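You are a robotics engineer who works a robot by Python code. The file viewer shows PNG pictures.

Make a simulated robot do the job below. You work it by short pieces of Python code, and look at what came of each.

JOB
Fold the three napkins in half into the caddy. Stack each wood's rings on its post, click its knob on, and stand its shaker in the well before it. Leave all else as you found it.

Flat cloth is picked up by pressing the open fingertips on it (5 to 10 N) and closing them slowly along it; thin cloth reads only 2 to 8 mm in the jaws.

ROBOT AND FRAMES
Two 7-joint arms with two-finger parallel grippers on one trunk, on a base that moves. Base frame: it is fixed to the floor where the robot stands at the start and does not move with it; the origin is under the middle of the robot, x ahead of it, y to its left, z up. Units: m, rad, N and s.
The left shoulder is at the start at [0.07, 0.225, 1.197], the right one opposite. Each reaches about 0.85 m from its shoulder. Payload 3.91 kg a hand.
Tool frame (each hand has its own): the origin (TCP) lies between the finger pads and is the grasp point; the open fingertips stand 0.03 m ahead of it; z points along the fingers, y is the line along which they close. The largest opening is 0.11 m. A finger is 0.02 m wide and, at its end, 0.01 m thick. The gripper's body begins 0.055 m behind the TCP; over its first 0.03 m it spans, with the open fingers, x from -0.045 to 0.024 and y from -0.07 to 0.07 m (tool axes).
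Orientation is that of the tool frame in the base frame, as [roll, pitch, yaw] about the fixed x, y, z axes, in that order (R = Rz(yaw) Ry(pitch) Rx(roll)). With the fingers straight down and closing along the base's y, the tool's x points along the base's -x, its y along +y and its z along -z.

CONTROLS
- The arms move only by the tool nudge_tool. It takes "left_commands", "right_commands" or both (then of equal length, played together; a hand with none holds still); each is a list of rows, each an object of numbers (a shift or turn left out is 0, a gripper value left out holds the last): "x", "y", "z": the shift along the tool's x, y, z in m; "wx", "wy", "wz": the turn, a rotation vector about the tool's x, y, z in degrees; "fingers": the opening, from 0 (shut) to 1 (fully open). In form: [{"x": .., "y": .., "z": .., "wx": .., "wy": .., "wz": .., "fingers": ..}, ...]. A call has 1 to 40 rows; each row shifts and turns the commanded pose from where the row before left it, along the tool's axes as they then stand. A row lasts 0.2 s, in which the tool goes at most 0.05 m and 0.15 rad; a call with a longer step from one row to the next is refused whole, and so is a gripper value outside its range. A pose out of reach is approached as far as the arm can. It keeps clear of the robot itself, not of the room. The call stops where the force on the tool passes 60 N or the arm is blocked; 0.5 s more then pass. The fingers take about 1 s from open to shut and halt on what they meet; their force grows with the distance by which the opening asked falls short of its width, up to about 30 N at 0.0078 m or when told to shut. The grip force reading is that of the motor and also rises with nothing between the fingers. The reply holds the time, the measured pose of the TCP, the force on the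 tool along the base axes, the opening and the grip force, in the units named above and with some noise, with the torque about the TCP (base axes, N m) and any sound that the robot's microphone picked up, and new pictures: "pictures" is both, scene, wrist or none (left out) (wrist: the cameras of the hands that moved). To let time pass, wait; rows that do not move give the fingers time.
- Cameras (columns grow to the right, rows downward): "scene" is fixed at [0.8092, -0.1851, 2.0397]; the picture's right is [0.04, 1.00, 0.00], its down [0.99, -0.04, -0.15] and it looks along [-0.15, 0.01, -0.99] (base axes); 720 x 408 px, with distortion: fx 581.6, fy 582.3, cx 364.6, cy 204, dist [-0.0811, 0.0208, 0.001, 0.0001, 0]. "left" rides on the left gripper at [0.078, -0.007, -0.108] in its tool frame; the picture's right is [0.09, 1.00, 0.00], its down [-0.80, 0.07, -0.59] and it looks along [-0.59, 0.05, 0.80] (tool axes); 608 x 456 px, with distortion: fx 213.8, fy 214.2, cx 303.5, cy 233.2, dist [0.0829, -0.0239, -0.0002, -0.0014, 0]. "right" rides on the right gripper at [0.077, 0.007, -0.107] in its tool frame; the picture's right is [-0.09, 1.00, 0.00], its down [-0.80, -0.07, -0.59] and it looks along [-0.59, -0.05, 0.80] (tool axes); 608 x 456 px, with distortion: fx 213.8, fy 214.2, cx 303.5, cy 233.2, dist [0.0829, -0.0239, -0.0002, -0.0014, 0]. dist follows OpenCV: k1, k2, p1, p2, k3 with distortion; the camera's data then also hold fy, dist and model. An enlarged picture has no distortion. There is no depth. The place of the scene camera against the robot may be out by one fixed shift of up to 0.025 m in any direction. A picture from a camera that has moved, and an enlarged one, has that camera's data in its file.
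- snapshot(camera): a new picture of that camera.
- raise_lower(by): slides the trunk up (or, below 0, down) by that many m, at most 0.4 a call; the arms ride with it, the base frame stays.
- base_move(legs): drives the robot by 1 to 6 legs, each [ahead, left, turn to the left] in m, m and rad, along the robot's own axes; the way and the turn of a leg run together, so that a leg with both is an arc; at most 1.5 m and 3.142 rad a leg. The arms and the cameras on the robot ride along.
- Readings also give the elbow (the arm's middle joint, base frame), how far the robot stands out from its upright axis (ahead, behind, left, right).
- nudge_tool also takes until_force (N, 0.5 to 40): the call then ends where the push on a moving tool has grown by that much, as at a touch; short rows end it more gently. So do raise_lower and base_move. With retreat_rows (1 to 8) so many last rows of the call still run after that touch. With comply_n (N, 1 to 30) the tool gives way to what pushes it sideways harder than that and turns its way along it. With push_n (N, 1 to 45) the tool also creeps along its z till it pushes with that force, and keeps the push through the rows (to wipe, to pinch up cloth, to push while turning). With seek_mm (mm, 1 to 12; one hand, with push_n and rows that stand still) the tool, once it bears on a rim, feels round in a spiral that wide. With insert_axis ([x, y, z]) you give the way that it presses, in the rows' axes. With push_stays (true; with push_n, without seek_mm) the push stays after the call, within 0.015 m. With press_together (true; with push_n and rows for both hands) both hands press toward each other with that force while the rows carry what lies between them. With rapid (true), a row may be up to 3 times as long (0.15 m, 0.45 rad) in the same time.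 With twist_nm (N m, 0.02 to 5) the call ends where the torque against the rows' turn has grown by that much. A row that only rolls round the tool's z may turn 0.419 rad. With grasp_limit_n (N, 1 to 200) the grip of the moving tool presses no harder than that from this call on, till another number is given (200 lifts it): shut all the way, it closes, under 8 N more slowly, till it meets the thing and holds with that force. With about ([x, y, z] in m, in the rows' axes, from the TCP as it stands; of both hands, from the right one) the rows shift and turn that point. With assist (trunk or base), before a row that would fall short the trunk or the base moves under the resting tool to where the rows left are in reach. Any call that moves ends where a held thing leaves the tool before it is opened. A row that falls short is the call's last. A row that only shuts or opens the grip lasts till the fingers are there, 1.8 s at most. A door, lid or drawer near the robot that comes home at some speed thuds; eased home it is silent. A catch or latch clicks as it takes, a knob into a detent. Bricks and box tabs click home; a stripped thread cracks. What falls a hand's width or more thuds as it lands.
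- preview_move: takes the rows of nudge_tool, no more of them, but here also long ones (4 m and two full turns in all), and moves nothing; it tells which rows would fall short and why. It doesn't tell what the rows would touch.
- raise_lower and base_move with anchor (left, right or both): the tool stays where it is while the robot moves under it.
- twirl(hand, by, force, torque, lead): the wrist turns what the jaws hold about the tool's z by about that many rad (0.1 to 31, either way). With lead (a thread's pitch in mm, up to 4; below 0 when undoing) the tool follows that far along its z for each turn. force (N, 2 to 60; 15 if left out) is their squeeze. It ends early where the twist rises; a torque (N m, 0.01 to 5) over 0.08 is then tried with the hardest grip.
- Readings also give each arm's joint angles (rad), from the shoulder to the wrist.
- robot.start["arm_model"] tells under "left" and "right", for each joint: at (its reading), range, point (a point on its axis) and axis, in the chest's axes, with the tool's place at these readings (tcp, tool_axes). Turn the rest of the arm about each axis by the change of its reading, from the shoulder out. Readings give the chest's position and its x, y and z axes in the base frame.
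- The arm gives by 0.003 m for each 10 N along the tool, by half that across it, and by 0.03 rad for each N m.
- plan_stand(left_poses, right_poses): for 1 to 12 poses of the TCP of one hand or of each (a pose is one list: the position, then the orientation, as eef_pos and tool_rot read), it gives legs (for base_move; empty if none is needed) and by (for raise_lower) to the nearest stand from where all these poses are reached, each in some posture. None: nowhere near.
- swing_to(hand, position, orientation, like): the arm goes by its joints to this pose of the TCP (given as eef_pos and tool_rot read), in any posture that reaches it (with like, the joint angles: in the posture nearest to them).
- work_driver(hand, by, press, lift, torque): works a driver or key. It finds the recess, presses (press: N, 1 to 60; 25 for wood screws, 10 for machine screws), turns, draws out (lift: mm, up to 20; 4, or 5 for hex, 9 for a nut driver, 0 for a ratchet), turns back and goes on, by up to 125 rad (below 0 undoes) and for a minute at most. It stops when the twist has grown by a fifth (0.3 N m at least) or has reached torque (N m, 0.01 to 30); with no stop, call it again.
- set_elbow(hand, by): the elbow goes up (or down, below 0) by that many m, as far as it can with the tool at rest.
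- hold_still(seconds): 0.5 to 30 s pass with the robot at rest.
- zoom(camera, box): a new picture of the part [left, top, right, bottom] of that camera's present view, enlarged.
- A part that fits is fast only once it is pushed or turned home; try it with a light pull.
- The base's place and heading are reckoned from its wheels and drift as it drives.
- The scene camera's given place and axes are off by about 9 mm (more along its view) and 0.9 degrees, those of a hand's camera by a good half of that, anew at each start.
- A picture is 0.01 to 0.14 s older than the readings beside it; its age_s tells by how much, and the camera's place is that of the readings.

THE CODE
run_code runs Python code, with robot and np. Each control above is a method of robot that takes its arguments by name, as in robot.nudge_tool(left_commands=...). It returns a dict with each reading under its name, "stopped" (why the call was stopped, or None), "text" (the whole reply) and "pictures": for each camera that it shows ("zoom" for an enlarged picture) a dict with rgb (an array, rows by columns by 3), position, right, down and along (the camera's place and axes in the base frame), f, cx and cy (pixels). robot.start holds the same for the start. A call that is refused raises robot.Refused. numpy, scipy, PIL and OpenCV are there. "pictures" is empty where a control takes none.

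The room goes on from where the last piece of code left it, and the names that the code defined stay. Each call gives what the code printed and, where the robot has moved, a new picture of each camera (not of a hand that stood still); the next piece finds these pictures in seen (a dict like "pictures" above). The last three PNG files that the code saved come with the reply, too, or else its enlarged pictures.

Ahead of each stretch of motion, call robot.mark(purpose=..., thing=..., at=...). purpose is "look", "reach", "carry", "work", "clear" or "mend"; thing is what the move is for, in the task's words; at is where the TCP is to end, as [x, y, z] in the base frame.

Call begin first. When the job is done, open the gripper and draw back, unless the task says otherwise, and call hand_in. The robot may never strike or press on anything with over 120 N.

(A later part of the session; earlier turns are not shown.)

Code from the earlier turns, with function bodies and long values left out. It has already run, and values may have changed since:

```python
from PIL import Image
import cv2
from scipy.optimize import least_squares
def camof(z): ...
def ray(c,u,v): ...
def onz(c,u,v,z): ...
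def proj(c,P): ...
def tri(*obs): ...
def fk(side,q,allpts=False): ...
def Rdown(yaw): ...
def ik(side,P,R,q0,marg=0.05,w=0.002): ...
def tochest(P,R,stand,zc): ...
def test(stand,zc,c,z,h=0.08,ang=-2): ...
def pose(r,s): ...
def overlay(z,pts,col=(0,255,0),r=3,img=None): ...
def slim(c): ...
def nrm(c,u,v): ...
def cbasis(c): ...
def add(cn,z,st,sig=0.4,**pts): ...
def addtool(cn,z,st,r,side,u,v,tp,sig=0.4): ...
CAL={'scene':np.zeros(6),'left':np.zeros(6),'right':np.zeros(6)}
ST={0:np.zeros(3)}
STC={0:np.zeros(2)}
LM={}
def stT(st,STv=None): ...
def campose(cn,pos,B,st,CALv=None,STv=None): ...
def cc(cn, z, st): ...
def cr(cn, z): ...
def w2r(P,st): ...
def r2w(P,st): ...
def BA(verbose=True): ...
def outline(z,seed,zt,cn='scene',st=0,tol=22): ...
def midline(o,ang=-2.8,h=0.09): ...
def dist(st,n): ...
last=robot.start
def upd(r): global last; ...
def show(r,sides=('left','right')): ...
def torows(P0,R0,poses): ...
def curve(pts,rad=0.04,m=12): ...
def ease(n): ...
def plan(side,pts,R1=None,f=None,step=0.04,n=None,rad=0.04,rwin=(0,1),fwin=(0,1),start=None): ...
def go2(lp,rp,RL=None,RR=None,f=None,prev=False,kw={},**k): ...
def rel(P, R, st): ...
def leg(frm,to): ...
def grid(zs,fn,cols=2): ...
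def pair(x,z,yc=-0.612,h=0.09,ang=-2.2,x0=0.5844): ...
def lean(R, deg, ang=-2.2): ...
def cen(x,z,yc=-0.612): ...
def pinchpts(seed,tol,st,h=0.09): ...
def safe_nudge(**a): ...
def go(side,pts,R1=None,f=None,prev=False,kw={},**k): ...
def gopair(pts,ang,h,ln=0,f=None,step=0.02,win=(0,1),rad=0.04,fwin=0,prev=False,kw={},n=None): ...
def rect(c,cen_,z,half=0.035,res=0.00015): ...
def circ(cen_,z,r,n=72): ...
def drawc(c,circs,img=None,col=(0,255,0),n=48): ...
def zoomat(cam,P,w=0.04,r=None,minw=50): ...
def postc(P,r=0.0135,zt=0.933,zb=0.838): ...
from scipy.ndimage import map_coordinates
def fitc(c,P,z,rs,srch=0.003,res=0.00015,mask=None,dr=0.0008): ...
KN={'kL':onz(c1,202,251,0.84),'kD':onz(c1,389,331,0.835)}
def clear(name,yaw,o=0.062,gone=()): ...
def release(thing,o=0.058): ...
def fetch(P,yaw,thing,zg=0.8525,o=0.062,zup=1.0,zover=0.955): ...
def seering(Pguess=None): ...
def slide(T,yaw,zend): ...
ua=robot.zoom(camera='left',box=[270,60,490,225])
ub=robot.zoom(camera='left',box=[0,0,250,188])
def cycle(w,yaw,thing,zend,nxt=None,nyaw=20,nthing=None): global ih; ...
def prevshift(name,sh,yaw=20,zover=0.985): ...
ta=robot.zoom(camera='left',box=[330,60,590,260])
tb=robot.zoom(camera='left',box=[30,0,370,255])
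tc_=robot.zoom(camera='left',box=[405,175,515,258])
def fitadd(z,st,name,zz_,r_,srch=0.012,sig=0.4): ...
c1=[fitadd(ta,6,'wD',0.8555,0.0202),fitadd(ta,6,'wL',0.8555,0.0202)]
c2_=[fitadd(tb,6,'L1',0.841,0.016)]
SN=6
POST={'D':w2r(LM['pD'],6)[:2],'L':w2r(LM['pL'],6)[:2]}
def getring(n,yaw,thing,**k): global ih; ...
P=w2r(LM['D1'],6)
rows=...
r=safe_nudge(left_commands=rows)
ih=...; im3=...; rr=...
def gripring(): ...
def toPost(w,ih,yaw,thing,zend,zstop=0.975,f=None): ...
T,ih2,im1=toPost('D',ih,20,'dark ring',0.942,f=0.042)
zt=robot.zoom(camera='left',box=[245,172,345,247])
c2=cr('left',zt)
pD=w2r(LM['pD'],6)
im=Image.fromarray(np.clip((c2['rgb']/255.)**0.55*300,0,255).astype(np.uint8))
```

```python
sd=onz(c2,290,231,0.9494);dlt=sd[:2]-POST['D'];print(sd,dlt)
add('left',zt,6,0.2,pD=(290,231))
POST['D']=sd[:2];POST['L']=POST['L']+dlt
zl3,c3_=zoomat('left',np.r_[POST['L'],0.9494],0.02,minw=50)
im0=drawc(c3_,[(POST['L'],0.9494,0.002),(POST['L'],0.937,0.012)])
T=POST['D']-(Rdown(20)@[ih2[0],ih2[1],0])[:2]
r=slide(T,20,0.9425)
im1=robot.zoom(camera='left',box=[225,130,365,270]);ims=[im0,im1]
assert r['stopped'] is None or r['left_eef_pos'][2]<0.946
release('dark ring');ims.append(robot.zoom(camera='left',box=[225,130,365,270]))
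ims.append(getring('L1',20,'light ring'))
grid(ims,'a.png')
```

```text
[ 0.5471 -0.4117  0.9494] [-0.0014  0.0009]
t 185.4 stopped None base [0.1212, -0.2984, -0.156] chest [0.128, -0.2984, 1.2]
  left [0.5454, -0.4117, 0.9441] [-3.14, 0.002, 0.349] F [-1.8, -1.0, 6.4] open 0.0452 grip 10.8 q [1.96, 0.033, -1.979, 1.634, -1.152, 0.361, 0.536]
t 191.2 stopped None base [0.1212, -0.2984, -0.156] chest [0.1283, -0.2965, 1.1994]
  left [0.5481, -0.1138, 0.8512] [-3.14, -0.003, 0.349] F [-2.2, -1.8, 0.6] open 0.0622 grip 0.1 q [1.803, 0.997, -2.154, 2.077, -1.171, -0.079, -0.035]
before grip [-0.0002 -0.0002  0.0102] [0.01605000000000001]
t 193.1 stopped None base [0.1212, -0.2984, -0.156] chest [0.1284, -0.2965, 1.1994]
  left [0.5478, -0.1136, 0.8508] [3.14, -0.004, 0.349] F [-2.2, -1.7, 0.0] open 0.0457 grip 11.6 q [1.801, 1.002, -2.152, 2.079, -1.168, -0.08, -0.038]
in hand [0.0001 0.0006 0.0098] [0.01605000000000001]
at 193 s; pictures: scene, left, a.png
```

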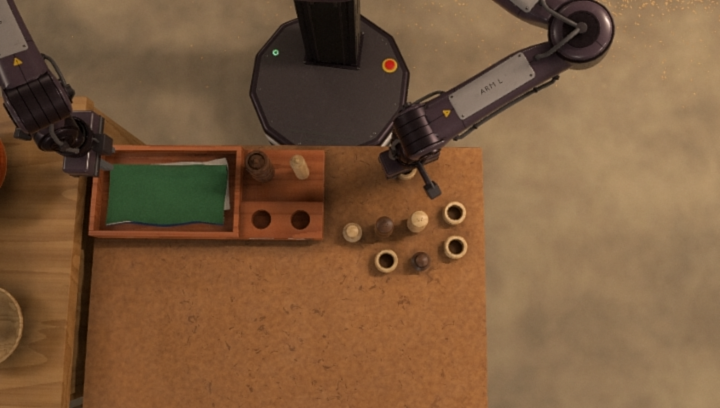

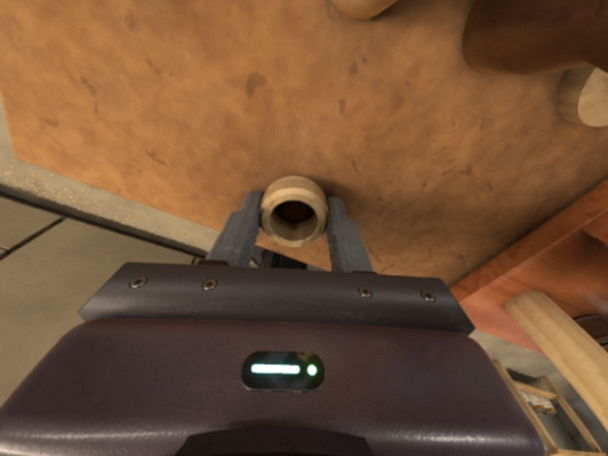

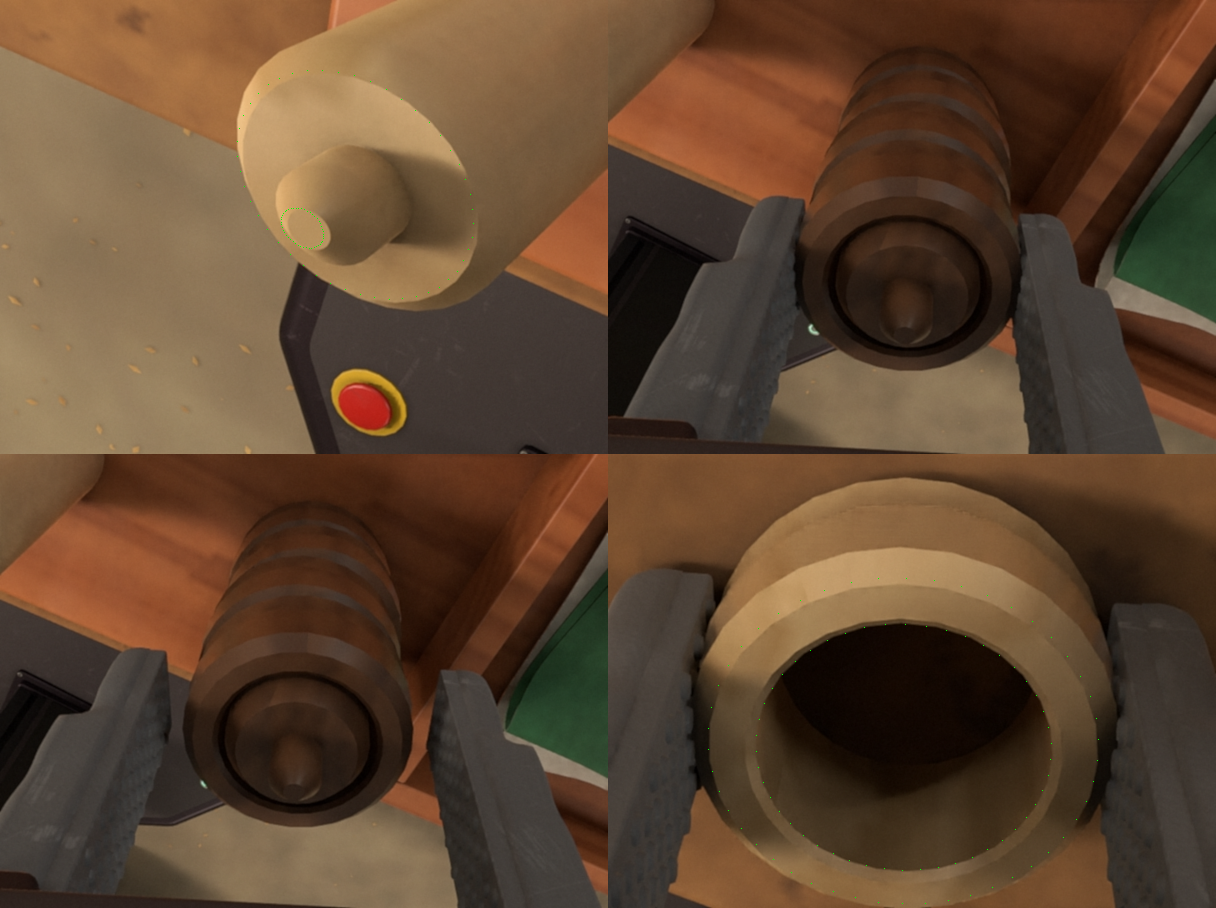

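```python
def seering(Pguess=None):
    P,R=pose(last,'left');zt=robot.zoom(camera='left',box=[245,172,345,247]);c=cr('left',zt)
    top=P+R@[0,0,ih[2]] if Pguess is None else Pguess
    Pg,rr=fitc(c,top,top[2],[0.0158],srch=0.004)
    im=drawc(c,[(Pg,Pg[2],rr[0]),(Pg,Pg[2],0.0212)])
    if Pguess is None: drawc(c,[(POST[w_],0.9494,0.002) for w_ in 'DL'],img=im,col=(255,0,0))
    return R.T@(Pg-P),im,rr
def cycle(w,yaw,thing,zend,nxt=None,nyaw=20,nthing=None):
    T,ih2,im1=toPost(w,ih,yaw,thing,zend);ims=[im1]
    try:
        assert np.linalg.norm((ih2-ih)[:2])<0.0015
        r=slide(T,yaw,zend)
        assert r['stopped'] is None or r['left_eef_pos'][2]<zend+0.004
        ims.append(robot.zoom(camera='left',box=[225,130,365,270]))
        release(thing);ims.append(robot.zoom(camera='left',box=[225,130,365,270]))
        if nxt: ims.append(getring(nxt,nyaw,nthing,zg=0.853))
    finally: grid(ims,'a.png')
cycle('L',20,'light ring',0.8975,'L2',20,'light ring')
```

```text
t 197.0 stopped None base [0.1212, -0.2984, -0.156] chest [0.1285, -0.298, 1.1994]
  left [0.5501, -0.3312, 0.9757] [3.14, -0.004, 0.349] F [-2.3, -1.2, 0.6] open 0.0457 grip 11.4 q [2.042, 0.307, -1.96, 1.873, -1.208, 0.349, 0.48]
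in hand now [-0.      0.0003  0.0098]
t 200.8 stopped None base [0.1212, -0.2984, -0.156] chest [0.1286, -0.298, 1.2003]
  left [0.5503, -0.3307, 0.897] [-3.138, 0.005, 0.349] F [-1.6, -0.3, 0.6] open 0.0457 grip 11.1 q [1.89, 0.264, -2.065, 1.822, -1.103, 0.204, 0.466]
t 206.6 stopped None base [0.1212, -0.2984, -0.156] chest [0.1286, -0.2962, 1.199]
  left [0.6475, -0.0169, 0.8521] [3.138, 0.0, 0.349] F [-1.5, -1.2, -1.0] open 0.0617 grip 0.0 q [1.812, 1.052, -2.169, 1.669, -1.168, 0.08, -0.466]
before grip [0.0006 0.0001 0.0111] [0.01605000000000001]
t 208.2 stopped None base [0.1212, -0.2984, -0.156] chest [0.1285, -0.2963, 1.199]
  left [0.6476, -0.0172, 0.8517] [3.138, -0.004, 0.349] F [-0.9, 0.0, -0.5] open 0.0457 grip 11.0 q [1.81, 1.052, -2.168, 1.669, -1.166, 0.077, -0.464]
in hand [0.0007 0.0005 0.0107] [0.01605000000000001]
at 208 s; pictures: scene, left, a.png
```

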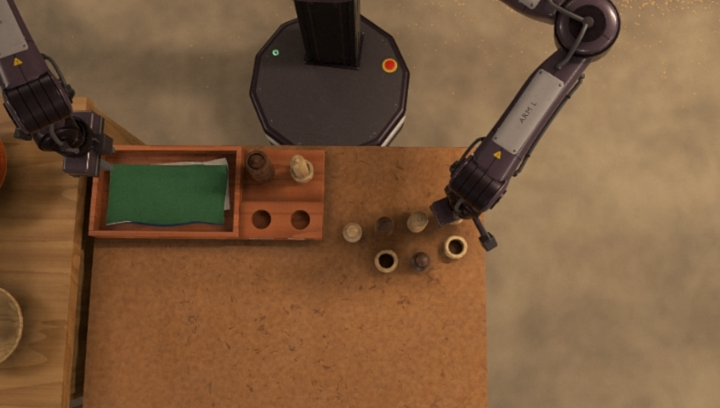

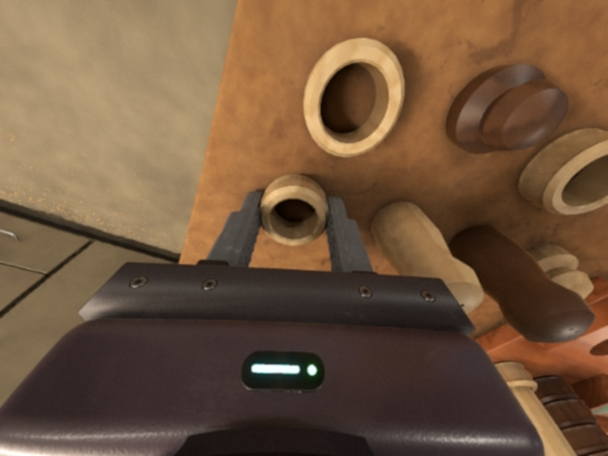

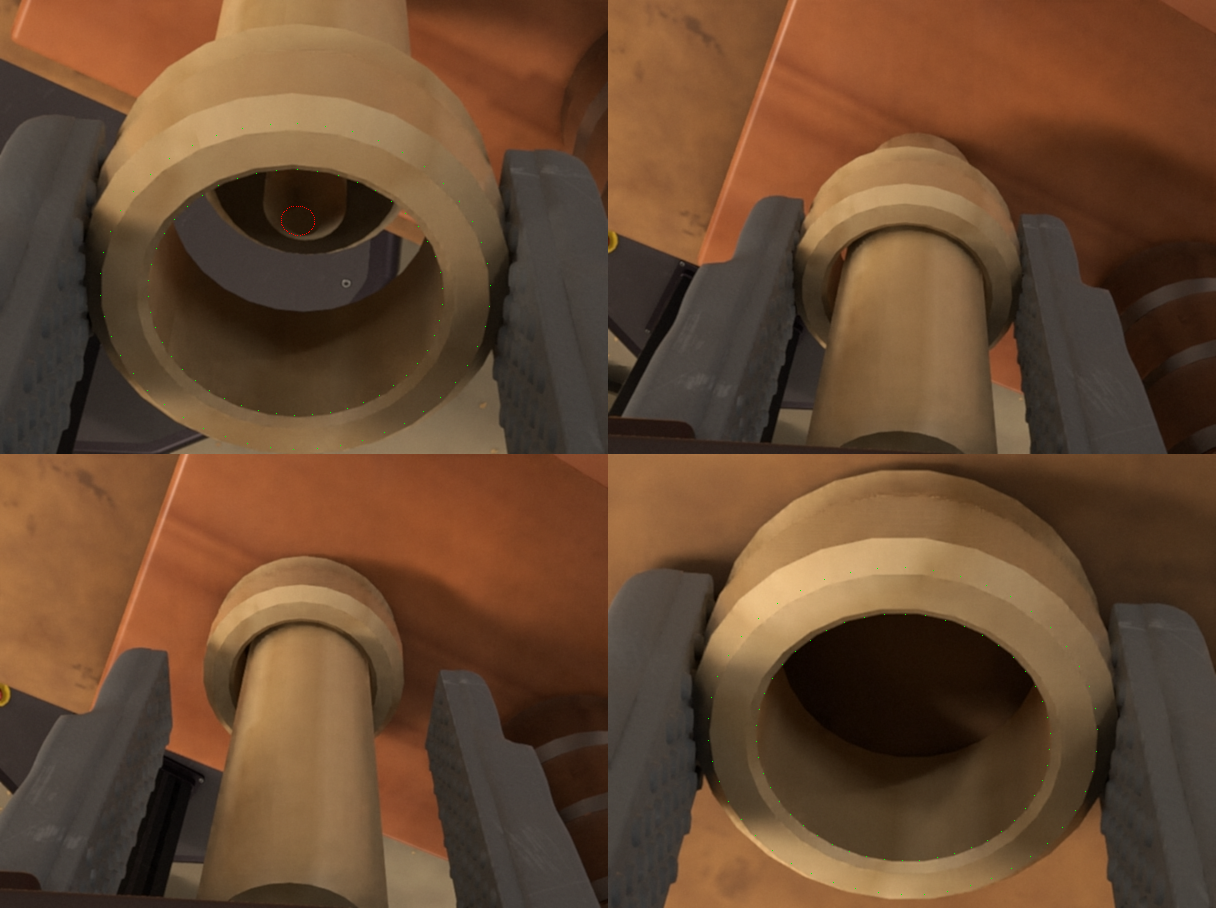

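```python
POST['L']=POST['L']+[0.0002,-0.0006]
ka=robot.zoom(camera='left',box=[420,45,590,175]);kb=robot.zoom(camera='left',box=[360,185,608,370]);grid([ka,kb],'b.png')
cycle('L',20,'light ring',0.898,'L3',20,'light ring')
```

```text
t 212.7 stopped None base [0.1212, -0.2984, -0.156] chest [0.1285, -0.298, 1.1997]
  left [0.5497, -0.3317, 0.9761] [-3.142, -0.002, 0.349] F [-1.7, -1.4, -0.2] open 0.0457 grip 11.4 q [2.053, 0.302, -1.972, 1.873, -1.196, 0.36, 0.485]
in hand now [0.0007 0.0005 0.0107]
t 216.5 stopped None base [0.1212, -0.2984, -0.156] chest [0.1286, -0.298, 1.2]
  left [0.5497, -0.3314, 0.8969] [-3.142, 0.0, 0.349] F [-0.7, -0.6, -0.3] open 0.0457 grip 11.4 q [1.902, 0.257, -2.075, 1.829, -1.087, 0.202, 0.478]
t 222.6 stopped None base [0.1212, -0.2984, -0.156] chest [0.1291, -0.2964, 1.201]
  left [0.7176, -0.0194, 0.8517] [-3.142, 0.003, 0.349] F [-1.4, 0.3, -0.1] open 0.0617 grip 0.0 q [1.747, 0.84, -2.166, 1.328, -1.145, 0.223, -0.562]
before grip [ 0.0017 -0.      0.0107] [0.01605000000000001]
t 224.6 stopped None base [0.1212, -0.2984, -0.156] chest [0.1286, -0.2967, 1.2011]
  left [0.7183, -0.0198, 0.8525] [-3.14, 0.009, 0.347] F [-2.2, -0.1, 2.0] open 0.0452 grip 11.7 q [1.747, 0.834, -2.166, 1.318, -1.148, 0.232, -0.567]
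in hand [0.0015 0.0005 0.0115] [0.01605000000000001]
at 225 s; pictures: scene, left, b.png, a.png
```

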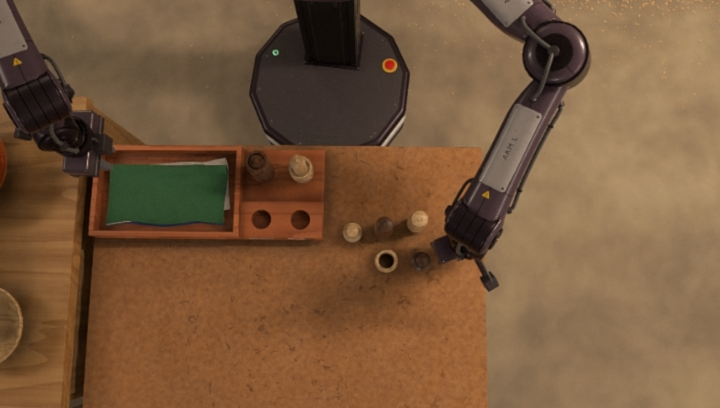

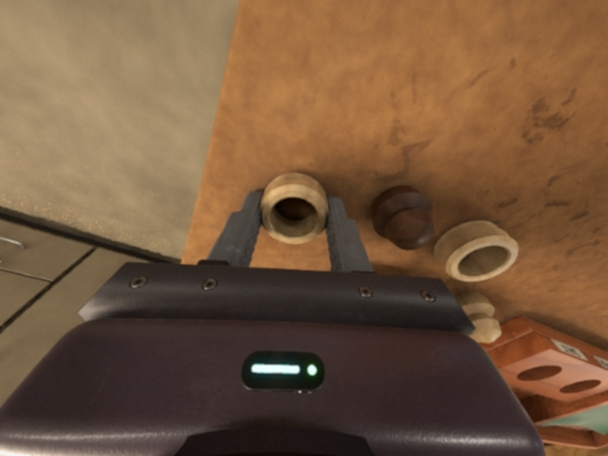

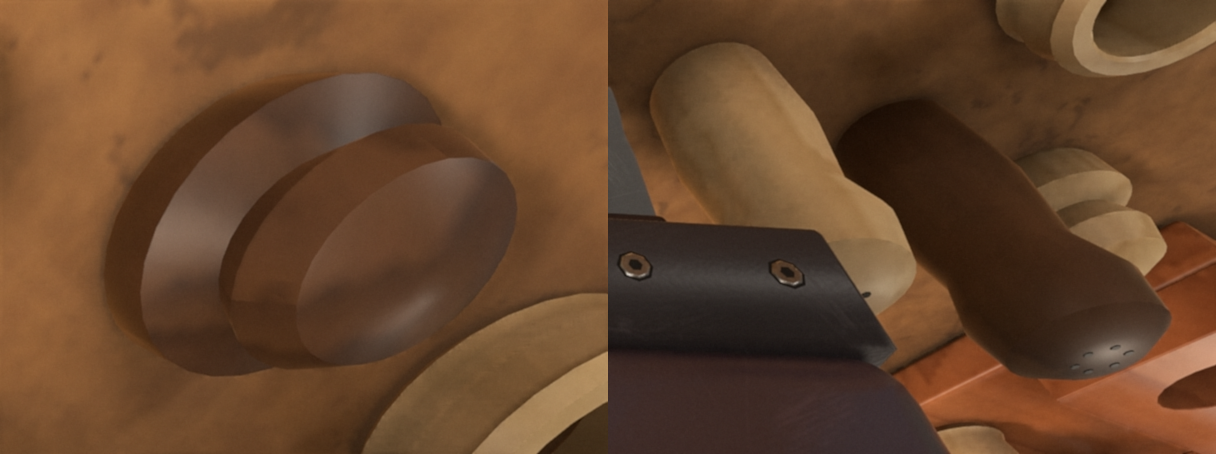

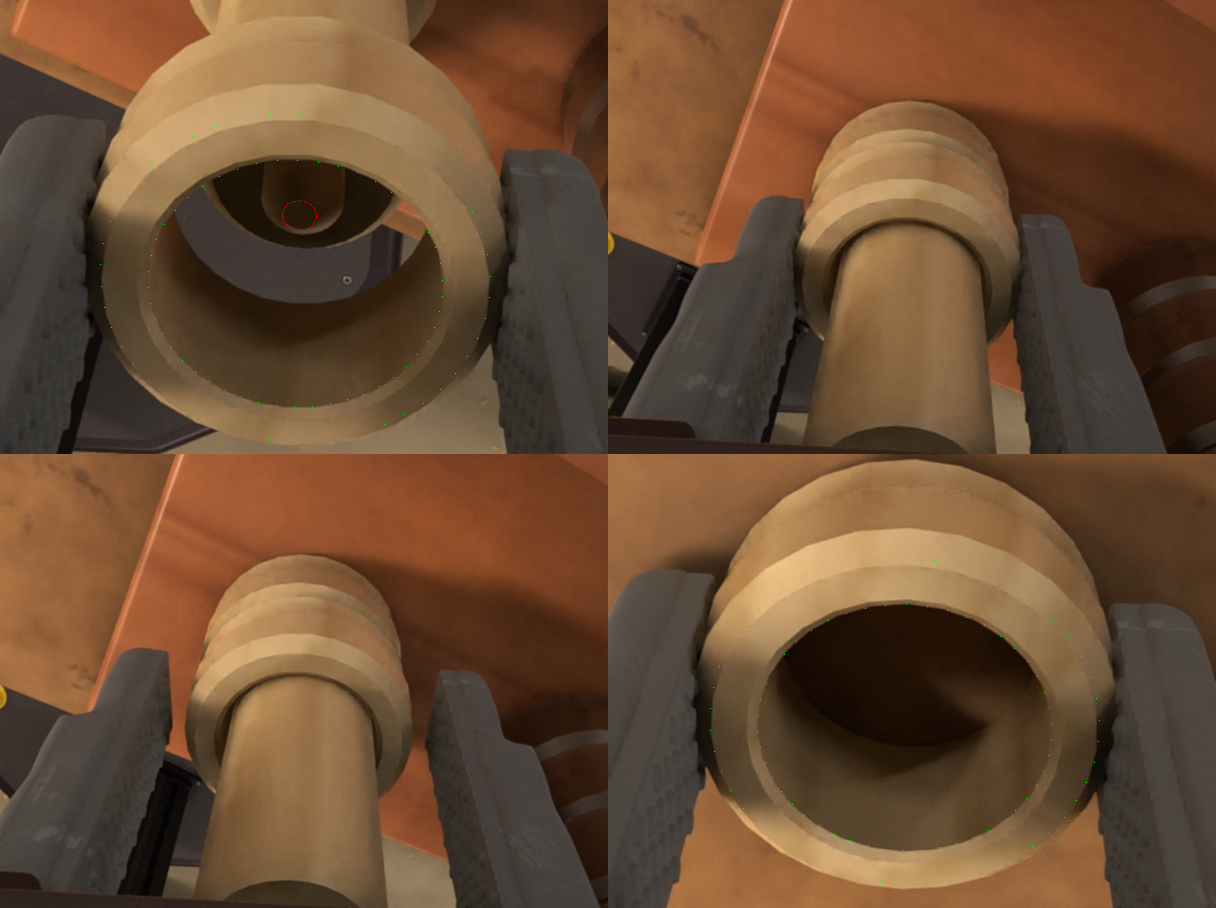

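```python
kc=robot.zoom(camera='left',box=[350,170,470,260]);grid([kc],'b.png',1)
cycle('L',20,'light ring',0.9205,'L4',42,'light ring')
```

```text
t 229.2 stopped None base [0.1212, -0.2984, -0.156] chest [0.1286, -0.2979, 1.1995]
  left [0.5489, -0.3319, 0.9742] [3.14, -0.005, 0.351] F [-2.5, -2.3, 0.6] open 0.0452 grip 11.2 q [2.063, 0.295, -1.988, 1.88, -1.178, 0.36, 0.497]
in hand now [0.0016 0.0004 0.0115]
t 231.9 stopped None base [0.1212, -0.2984, -0.156] chest [0.1286, -0.298, 1.1996]
  left [0.5492, -0.3319, 0.9207] [-3.138, 0.003, 0.351] F [-1.2, -0.4, 0.6] open 0.0452 grip 11.9 q [1.951, 0.269, -2.047, 1.847, -1.119, 0.255, 0.487]
t 236.6 stopped None base [0.1212, -0.2984, -0.156] chest [0.1293, -0.2972, 1.1999]
  left [0.7435, -0.1633, 0.8536] [3.136, -0.002, 0.733] F [-1.3, -0.3, -0.7] open 0.0622 grip 0.1 q [1.726, 0.473, -2.176, 1.201, -1.103, 0.312, 0.082]
before grip [-0.0014 -0.0013  0.0126] [0.01605000000000001]
t 238.3 stopped None base [0.1212, -0.2984, -0.156] chest [0.1293, -0.2972, 1.1999]
  left [0.7438, -0.1631, 0.854] [3.14, 0.0, 0.733] F [-1.3, -0.8, 0.5] open 0.0473 grip 10.9 q [1.726, 0.468, -2.178, 1.194, -1.108, 0.316, 0.08]
in hand [-0.0017  0.0002  0.013 ] [0.01605000000000001]
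at 238 s; pictures: scene, left, b.png, a.png
```

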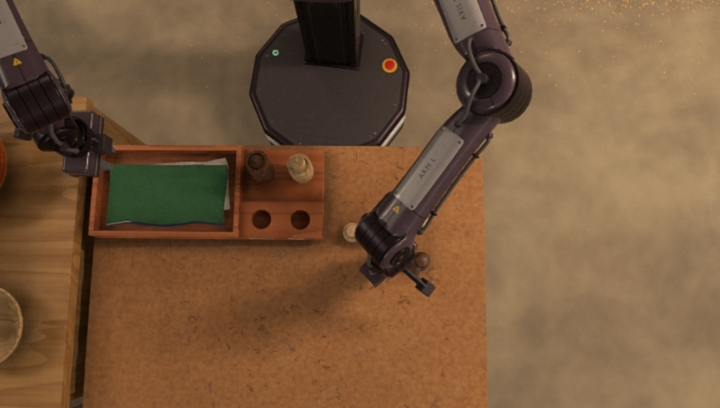

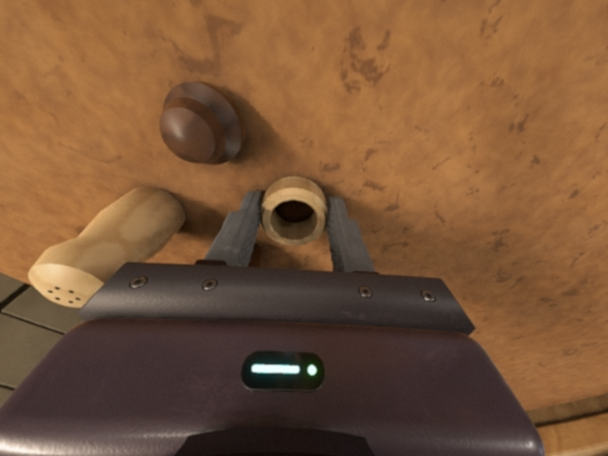

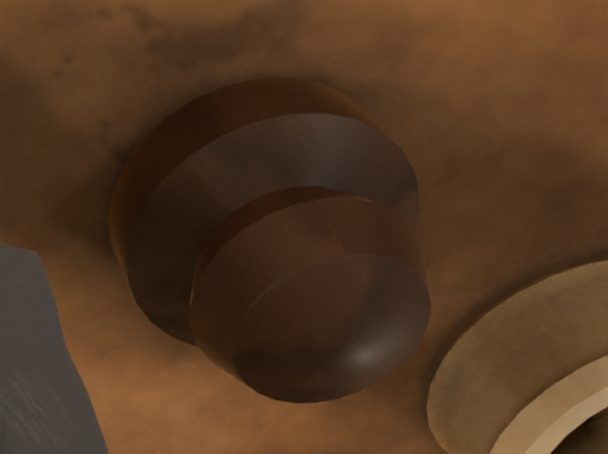

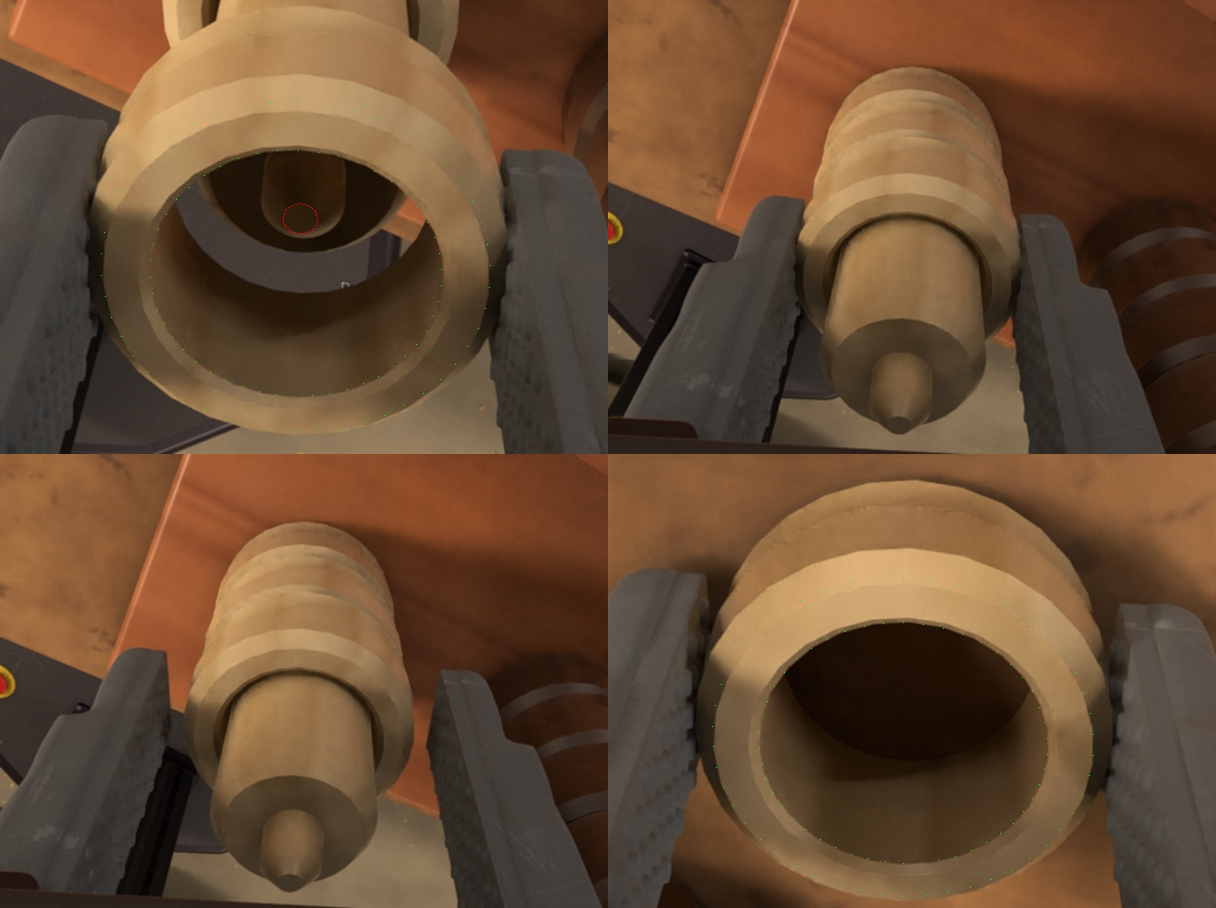

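```python
kd=robot.zoom(camera='left',box=[135,70,275,175]);ke=robot.zoom(camera='left',box=[10,170,210,320])
cycle('L',20,'light ring',0.9465)
grid([kd,ke],'b.png')
```

```text
t 242.0 stopped None base [0.1212, -0.2984, -0.156] chest [0.1285, -0.2979, 1.1996]
  left [0.5506, -0.3315, 0.9742] [-3.138, -0.002, 0.351] F [-0.4, -0.7, -1.0] open 0.0473 grip 10.7 q [2.056, 0.295, -1.984, 1.869, -1.185, 0.365, 0.487]
in hand now [-0.0015  0.0004  0.013 ]
t 243.7 stopped None base [0.1212, -0.2984, -0.156] chest [0.1286, -0.298, 1.1996]
  left [0.5526, -0.3312, 0.9461] [3.138, 0.003, 0.342] F [-2.0, -2.0, 0.3] open 0.0473 grip 10.6 q [1.998, 0.29, -2.018, 1.857, -1.148, 0.304, 0.471]
at 245 s; pictures: scene, left, a.png, b.png
```

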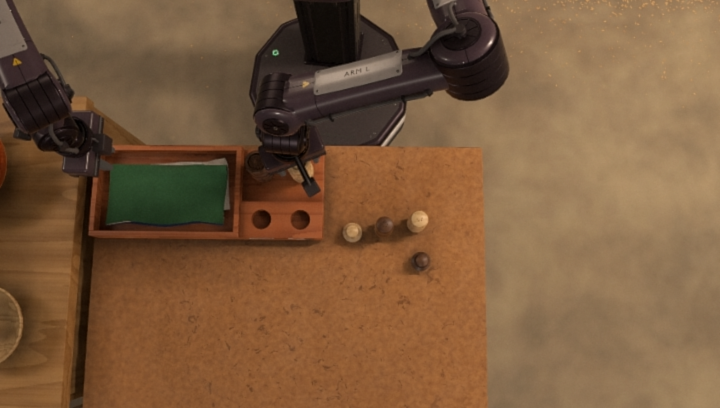

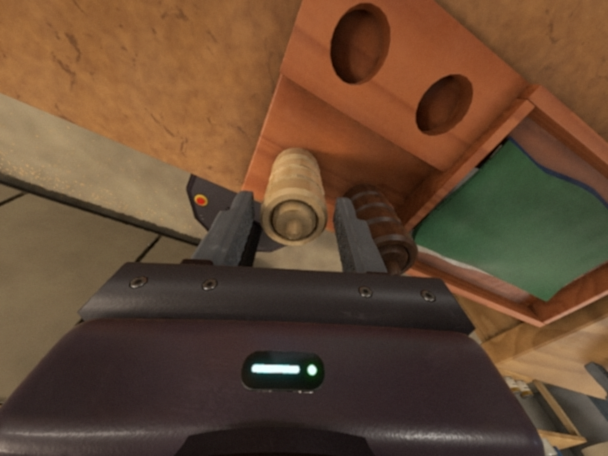

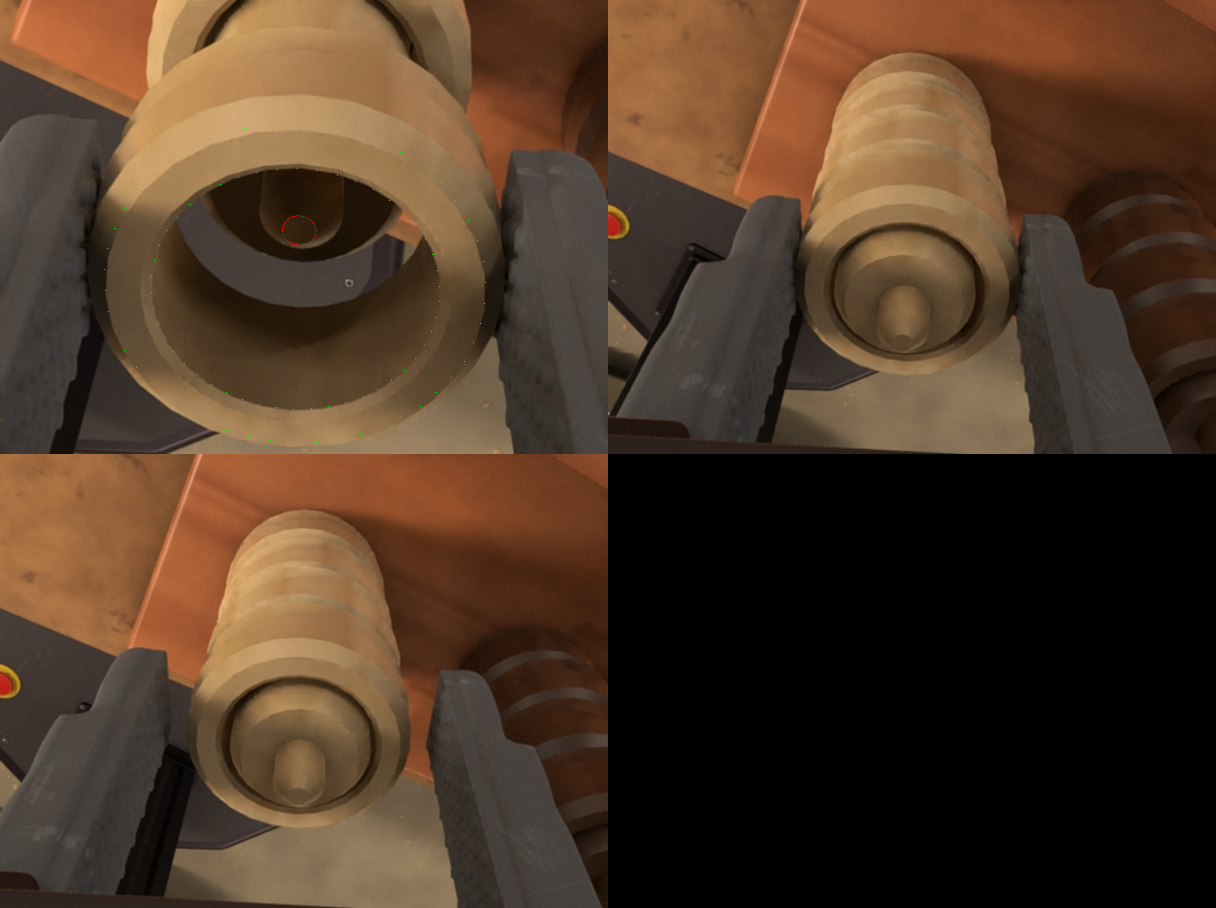

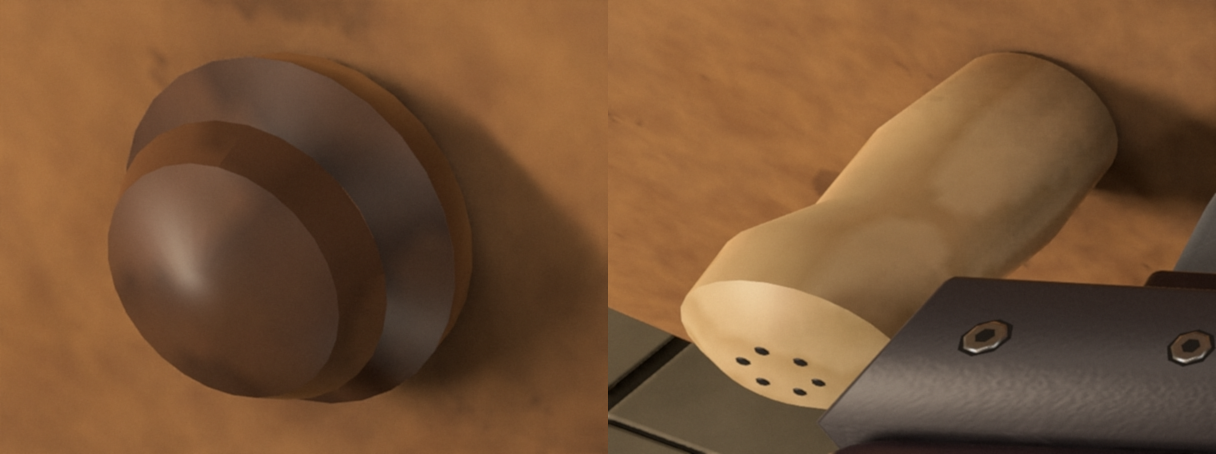

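```python
KV=[(cr('left',ka),{1:[(141,290),(150,245),(185,180),(240,122),(300,87),(370,73),(420,88),(160,355),(215,376)],3:[(297,305),(315,245),(370,190),(460,158),(517,200),(480,283),(350,364)],2:[(233,300),(260,230),(330,160),(420,123),(240,345)],0:[(107,280),(135,190),(200,112)]}),
(cr('left',kc),{1:[(127,250),(160,175),(240,122),(310,113),(385,137),(418,195),(135,300)],3:[(233,345),(280,280),(360,254),(415,275),(430,320)],2:[(225,237),(330,196)],0:[(109,220),(170,112),(260,78)]}),
(cr('left',kd),{1:[(128,160),(180,75),(260,57),(370,115),(440,215),(454,280),(420,370),(335,402)],3:[(108,240),(135,182),(190,163),(290,205),(338,300),(315,380),(255,398)],2:[(150,140),(215,120),(320,170),(385,280),(360,360)],0:[(472,260),(420,130),(340,68)]})]
def kres(x):
    r=[]
    for i,(c,d) in enumerate(KV):
        cen_=x[:2]+x[10+2*i:12+2*i]
        for k,pts in d.items():
            for u,v in pts: r.append(np.linalg.norm(onz(c,u,v,x[2+k])[:2]-cen_)-x[6+k])
    return np.r_[np.array(r)/0.0002,x[10:]/0.0006,(x[2]-0.82)/0.0005]
x0=np.r_[w2r(KN['kD'],6)[:2],0.82,0.828,0.845,0.853,0.02,0.02,0.015,0.012,np.zeros(6)]
s=least_squares(kres,x0,x_scale=0.001,loss='soft_l1');print(s.x,np.sqrt((s.fun**2).mean()))
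KD=s.x[:2];KZ=s.x[2:6];KR=s.x[6:10]
ims=[drawc(c,[(KD+s.x[10+2*i:12+2*i],z_,r_) for z_,r_ in zip(KZ,KR)]) for i,(c,d) in enumerate(KV)]
# light knob from stand 5 view
cu=cc('left',ua,5)
pts={1:[(348,290),(400,205),(480,176),(535,210),(375,352)],3:[(426,325),(450,275),(520,251),(562,285),(530,350),(470,374)]}
sl=least_squares(lambda x:[np.linalg.norm(onz(cu,u,v,KZ[k])[:2]-x)-KR[k] for k in pts for u,v in pts[k]],KN['kL'][:2]);KL=w2r([*sl.x,0.82],6)[:2];print(KL,sl.fun)
ims.append(drawc(cu,[(sl.x,z_,r_) for z_,r_ in zip(KZ,KR)]));grid(ims,'a.png')
sD=w2r(LM['shD'],6);sL=w2r(LM['shL'],6);prof=[(0.82,0.018),(0.855,0.018),(0.868,0.0145),(0.882,0.018),(0.891,0.016)]
grid([drawc(cr('left',z_),[(P_,a_,b_) for a_,b_ in prof for P_ in (sD,sL)]) for z_ in (kb,ke)],'b.png')
```

```text
[ 0.7459 -0.0913  0.8199  0.8311  0.8443  0.8519  0.0194  0.0199  0.0149  0.0119  0.0002  0.0003  0.0003  0.0002 -0.0006 -0.0008] 1.5405701187388599
[ 0.6809 -0.2301] [-0.0004 -0.0002  0.     -0.0001 -0.0001  0.      0.0011 -0.0001  0.0001  0.0004  0.0003]
at 245 s; pictures: a.png, b.png
```

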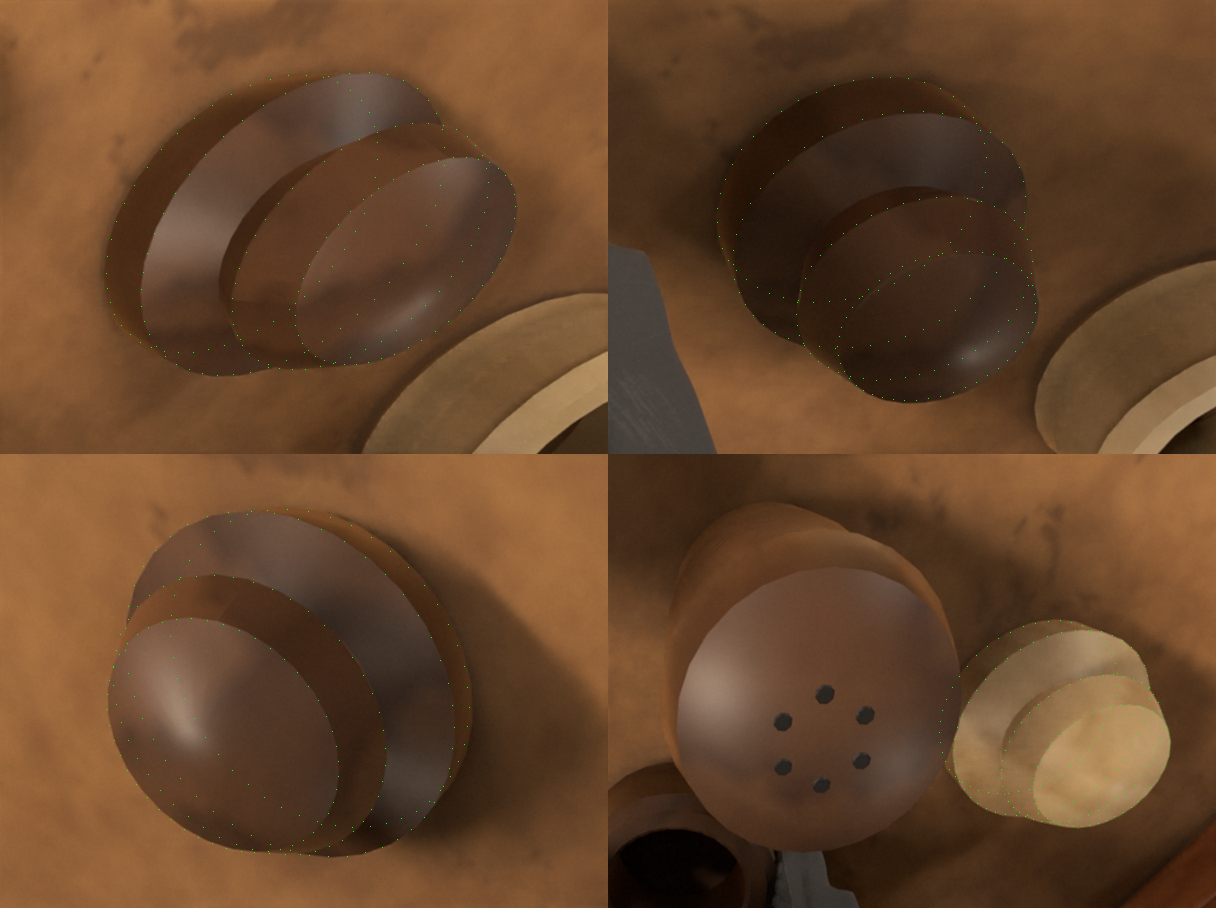

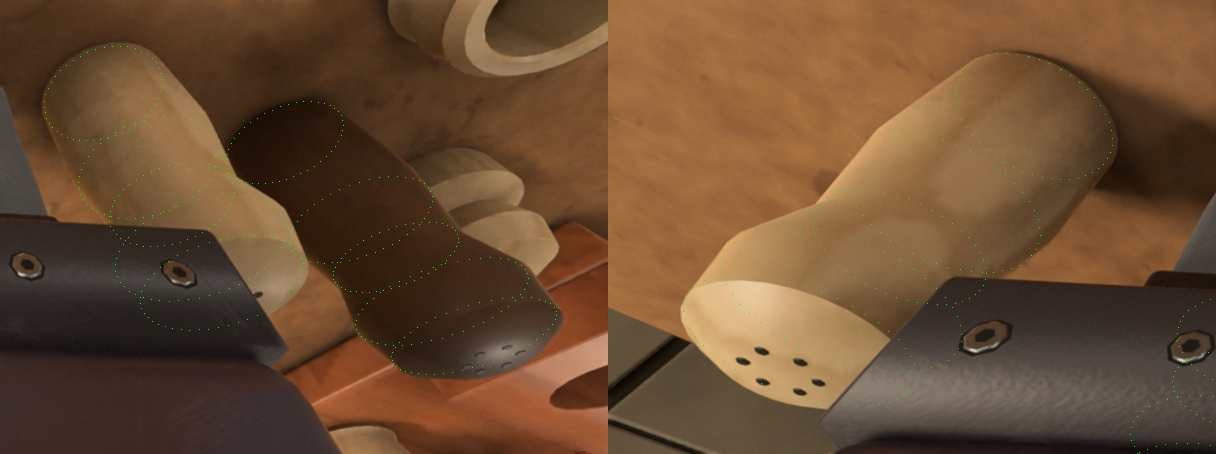

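```python
def fitmulti(c,P,circs,srch=0.003):
    im=np.log(cv2.GaussianBlur(c['rgb'].astype(np.float32).mean(2),(0,0),1.5)+12);gy,gx=np.gradient(im)
    def sc(d):
        tot=0
        for z_,r_ in circs:
            uv=proj(c,circ(np.array(P[:2])+d,z_,r_,90));tg=np.roll(uv,-1,0)-np.roll(uv,1,0);tg/=np.linalg.norm(tg,axis=1)[:,None]
            a=[uv[:,1],uv[:,0]];g=np.abs(map_coordinates(gx,a,order=1)*tg[:,1]-map_coordinates(gy,a,order=1)*tg[:,0]);tot+=np.sqrt(g).mean()
        return tot
    g=np.arange(-srch,srch+1e-9,0.0002);best=max(((sc(np.array([a,b])),a,b) for a in g for b in g))
    return np.array(P[:2])+best[1:]
def seeknob(zb):  # zb: height of knob bottom
    P,R=pose(last,'left');zt=robot.zoom(camera='left',box=[240,170,350,260]);c=cr('left',zt)
    cs=[(zb+z_-0.82,r_) for z_,r_ in zip(KZ[1:],KR[1:])];p=fitmulti(c,P,cs)
    return R.T@(np.r_[p,zb]-P),drawc(c,[(p,z_,r_) for z_,r_ in cs]+[(p,zb,0.0196)])
fetch(KD,20,'dark knob',zg=0.852,o=0.054)
ik_,im1=seeknob(0.82);print('before',ik_);ims=[im1]
if abs(ik_[0])<0.002 and abs(ik_[1])<0.004:
    r=upd(robot.nudge_tool(left_commands=[dict(fingers=0.044/0.11),dict(fingers=0.0365/0.11),dict(fingers=0.032/0.11)],grasp_limit_n=20));show(r,('left',))
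    ik_,im2=seeknob(0.82);print('in hand',ik_);ims.append(im2)
grid(ims,'a.png')
```

```text
t 249.0 stopped None base [0.1212, -0.2984, -0.156] chest [0.1292, -0.2968, 1.2]
  left [0.7448, -0.0909, 0.8507] [3.142, 0.007, 0.354] F [0.4, -2.0, -0.5] open 0.0542 grip 0.1 q [1.709, 0.627, -2.149, 1.196, -1.14, 0.284, -0.459]
before [0.0008 0.0013 0.0307]
t 251.2 stopped None base [0.1212, -0.2984, -0.156] chest [0.1294, -0.2968, 1.2]
  left [0.7447, -0.0913, 0.8508] [-3.14, 0.004, 0.354] F [-1.8, -1.7, -0.1] open 0.0387 grip 18.1 q [1.709, 0.627, -2.147, 1.199, -1.141, 0.279, -0.456]
in hand [0.0009 0.0003 0.0308]
at 251 s; pictures: scene, left, a.png
```

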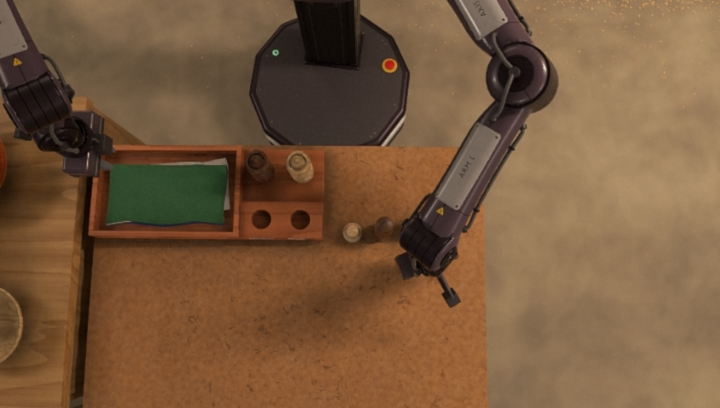

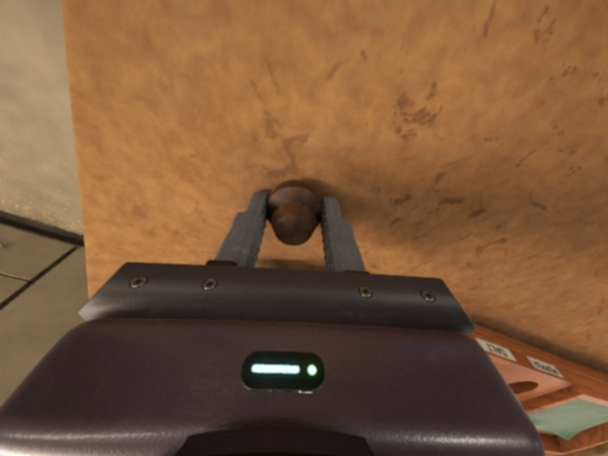

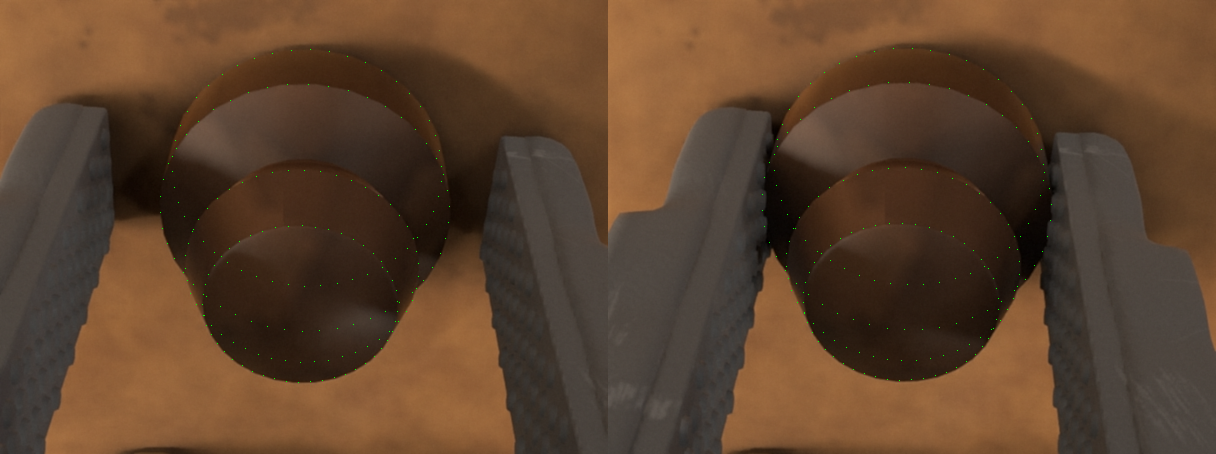

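```python
def knobTo(w,ik_,thing,yaw=20):
    Ry=Rdown(yaw);T=POST[w]-(Ry@[ik_[0],ik_[1],0])[:2];P0,_=pose(last,'left')
    robot.mark(purpose='carry',thing=thing,at=[float(T[0]),float(T[1]),0.968])
    d=T-P0[:2];L=np.linalg.norm(d);u=d/L;mid=P0[:2]+u*max(0.3*L,L-0.16)
    pts=[[P0[0],P0[1],0.96],[mid[0],mid[1],1.012],[T[0],T[1],1.012],[T[0],T[1],0.991]]
    rows=plan('left',pts,Ry,step=0.035,rad=[0.03,0.04,0.014],rwin=(0.25,0.85))+[dict(z=0.004),dict(z=0.002)]
    r=safe_nudge(left_commands=rows);show(r,('left',))
    ik2,im=seeknob(last['left_eef_pos'][2]-ik_[2]);print('in hand now',ik2)
    return POST[w]-(Ry@[ik2[0],ik2[1],0])[:2],ik2,im
T,ik2,im1=knobTo('D',ik_,'dark knob')
assert np.linalg.norm((ik2-ik_)[:2])<0.0012
P,R=pose(last,'left')
poses=[(np.array([T[0],T[1],z]),Rdown(20),None) for z in np.arange(P[2]-0.001,0.9645,-0.002)]
r=safe_nudge(left_commands=torows(P,R,poses),until_force=6);print(r['text'])
ik3,im2=seeknob(last['left_eef_pos'][2]-ik_[2]);print(ik3,T);grid([im1,im2],'a.png')
```

```text
t 255.7 stopped None base [0.1212, -0.2984, -0.156] chest [0.1285, -0.2984, 1.1999]
  left [0.5456, -0.4115, 0.9857] [3.138, -0.002, 0.347] F [-1.7, -1.9, 0.2] open 0.0387 grip 17.8 q [2.021, 0.059, -1.909, 1.646, -1.223, 0.419, 0.518]
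in hand now [0.0009 0.0002 0.0308]
time: 258.1
left_eef_pos: [0.5466, -0.4117, 0.9723]
left_tool_rot: [-3.14, 0.005, 0.347]
left_wrist_force: [-0.1, -1.7, 0.0]
left_torque: [0.05, 0.02, 0.16]
left_opening: 0.0387
left_gripper_force: 17.6
left_joint angles: [2.007, 0.049, -1.939, 1.637, -1.194, 0.414, 0.52]
left_elbow: [0.5, -0.132, 1.321]
right_eef_pos: [0.5332, -0.6986, 0.975]
right_tool_rot: [-3.138, -0.002, -1.62]
right_wrist_force: [1.2, 1.5, 0.4]
right_torque: [-0.13, 0.14, 0.07]
right_opening: 0.024
right_gripper_force: 0.1
right_joint angles: [2.236, 1.005, -2.306, 1.82, -1.337, 0.281, 0.613]
right_elbow: [0.262, -0.794, 1.2961]
left joints allow a turn about the tool's z of: [3.665, -2.443]
trunk travel left (down, up): [-0.695, 0.245]
robot x, y, heading: [0.1212, -0.2984, -0.156]
stands out: [0.53, 0.26, 0.29, 0.55]
chest position: [0.1286, -0.2985, 1.1999]
chest axes: [[0.9874, -0.1579, -0.0042], [0.1579, 0.9875, 0.0018], [0.0039, -0.0024, 1.0]]
stopped in row 9 (left hand): the force on the tool changed by as much as was asked; the commanded pose now lies on the row's line, as far along as the tool got
[0.0011 0.0004 0.0308] [ 0.5462 -0.4118]
at 258 s; pictures: scene, left, a.png
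```

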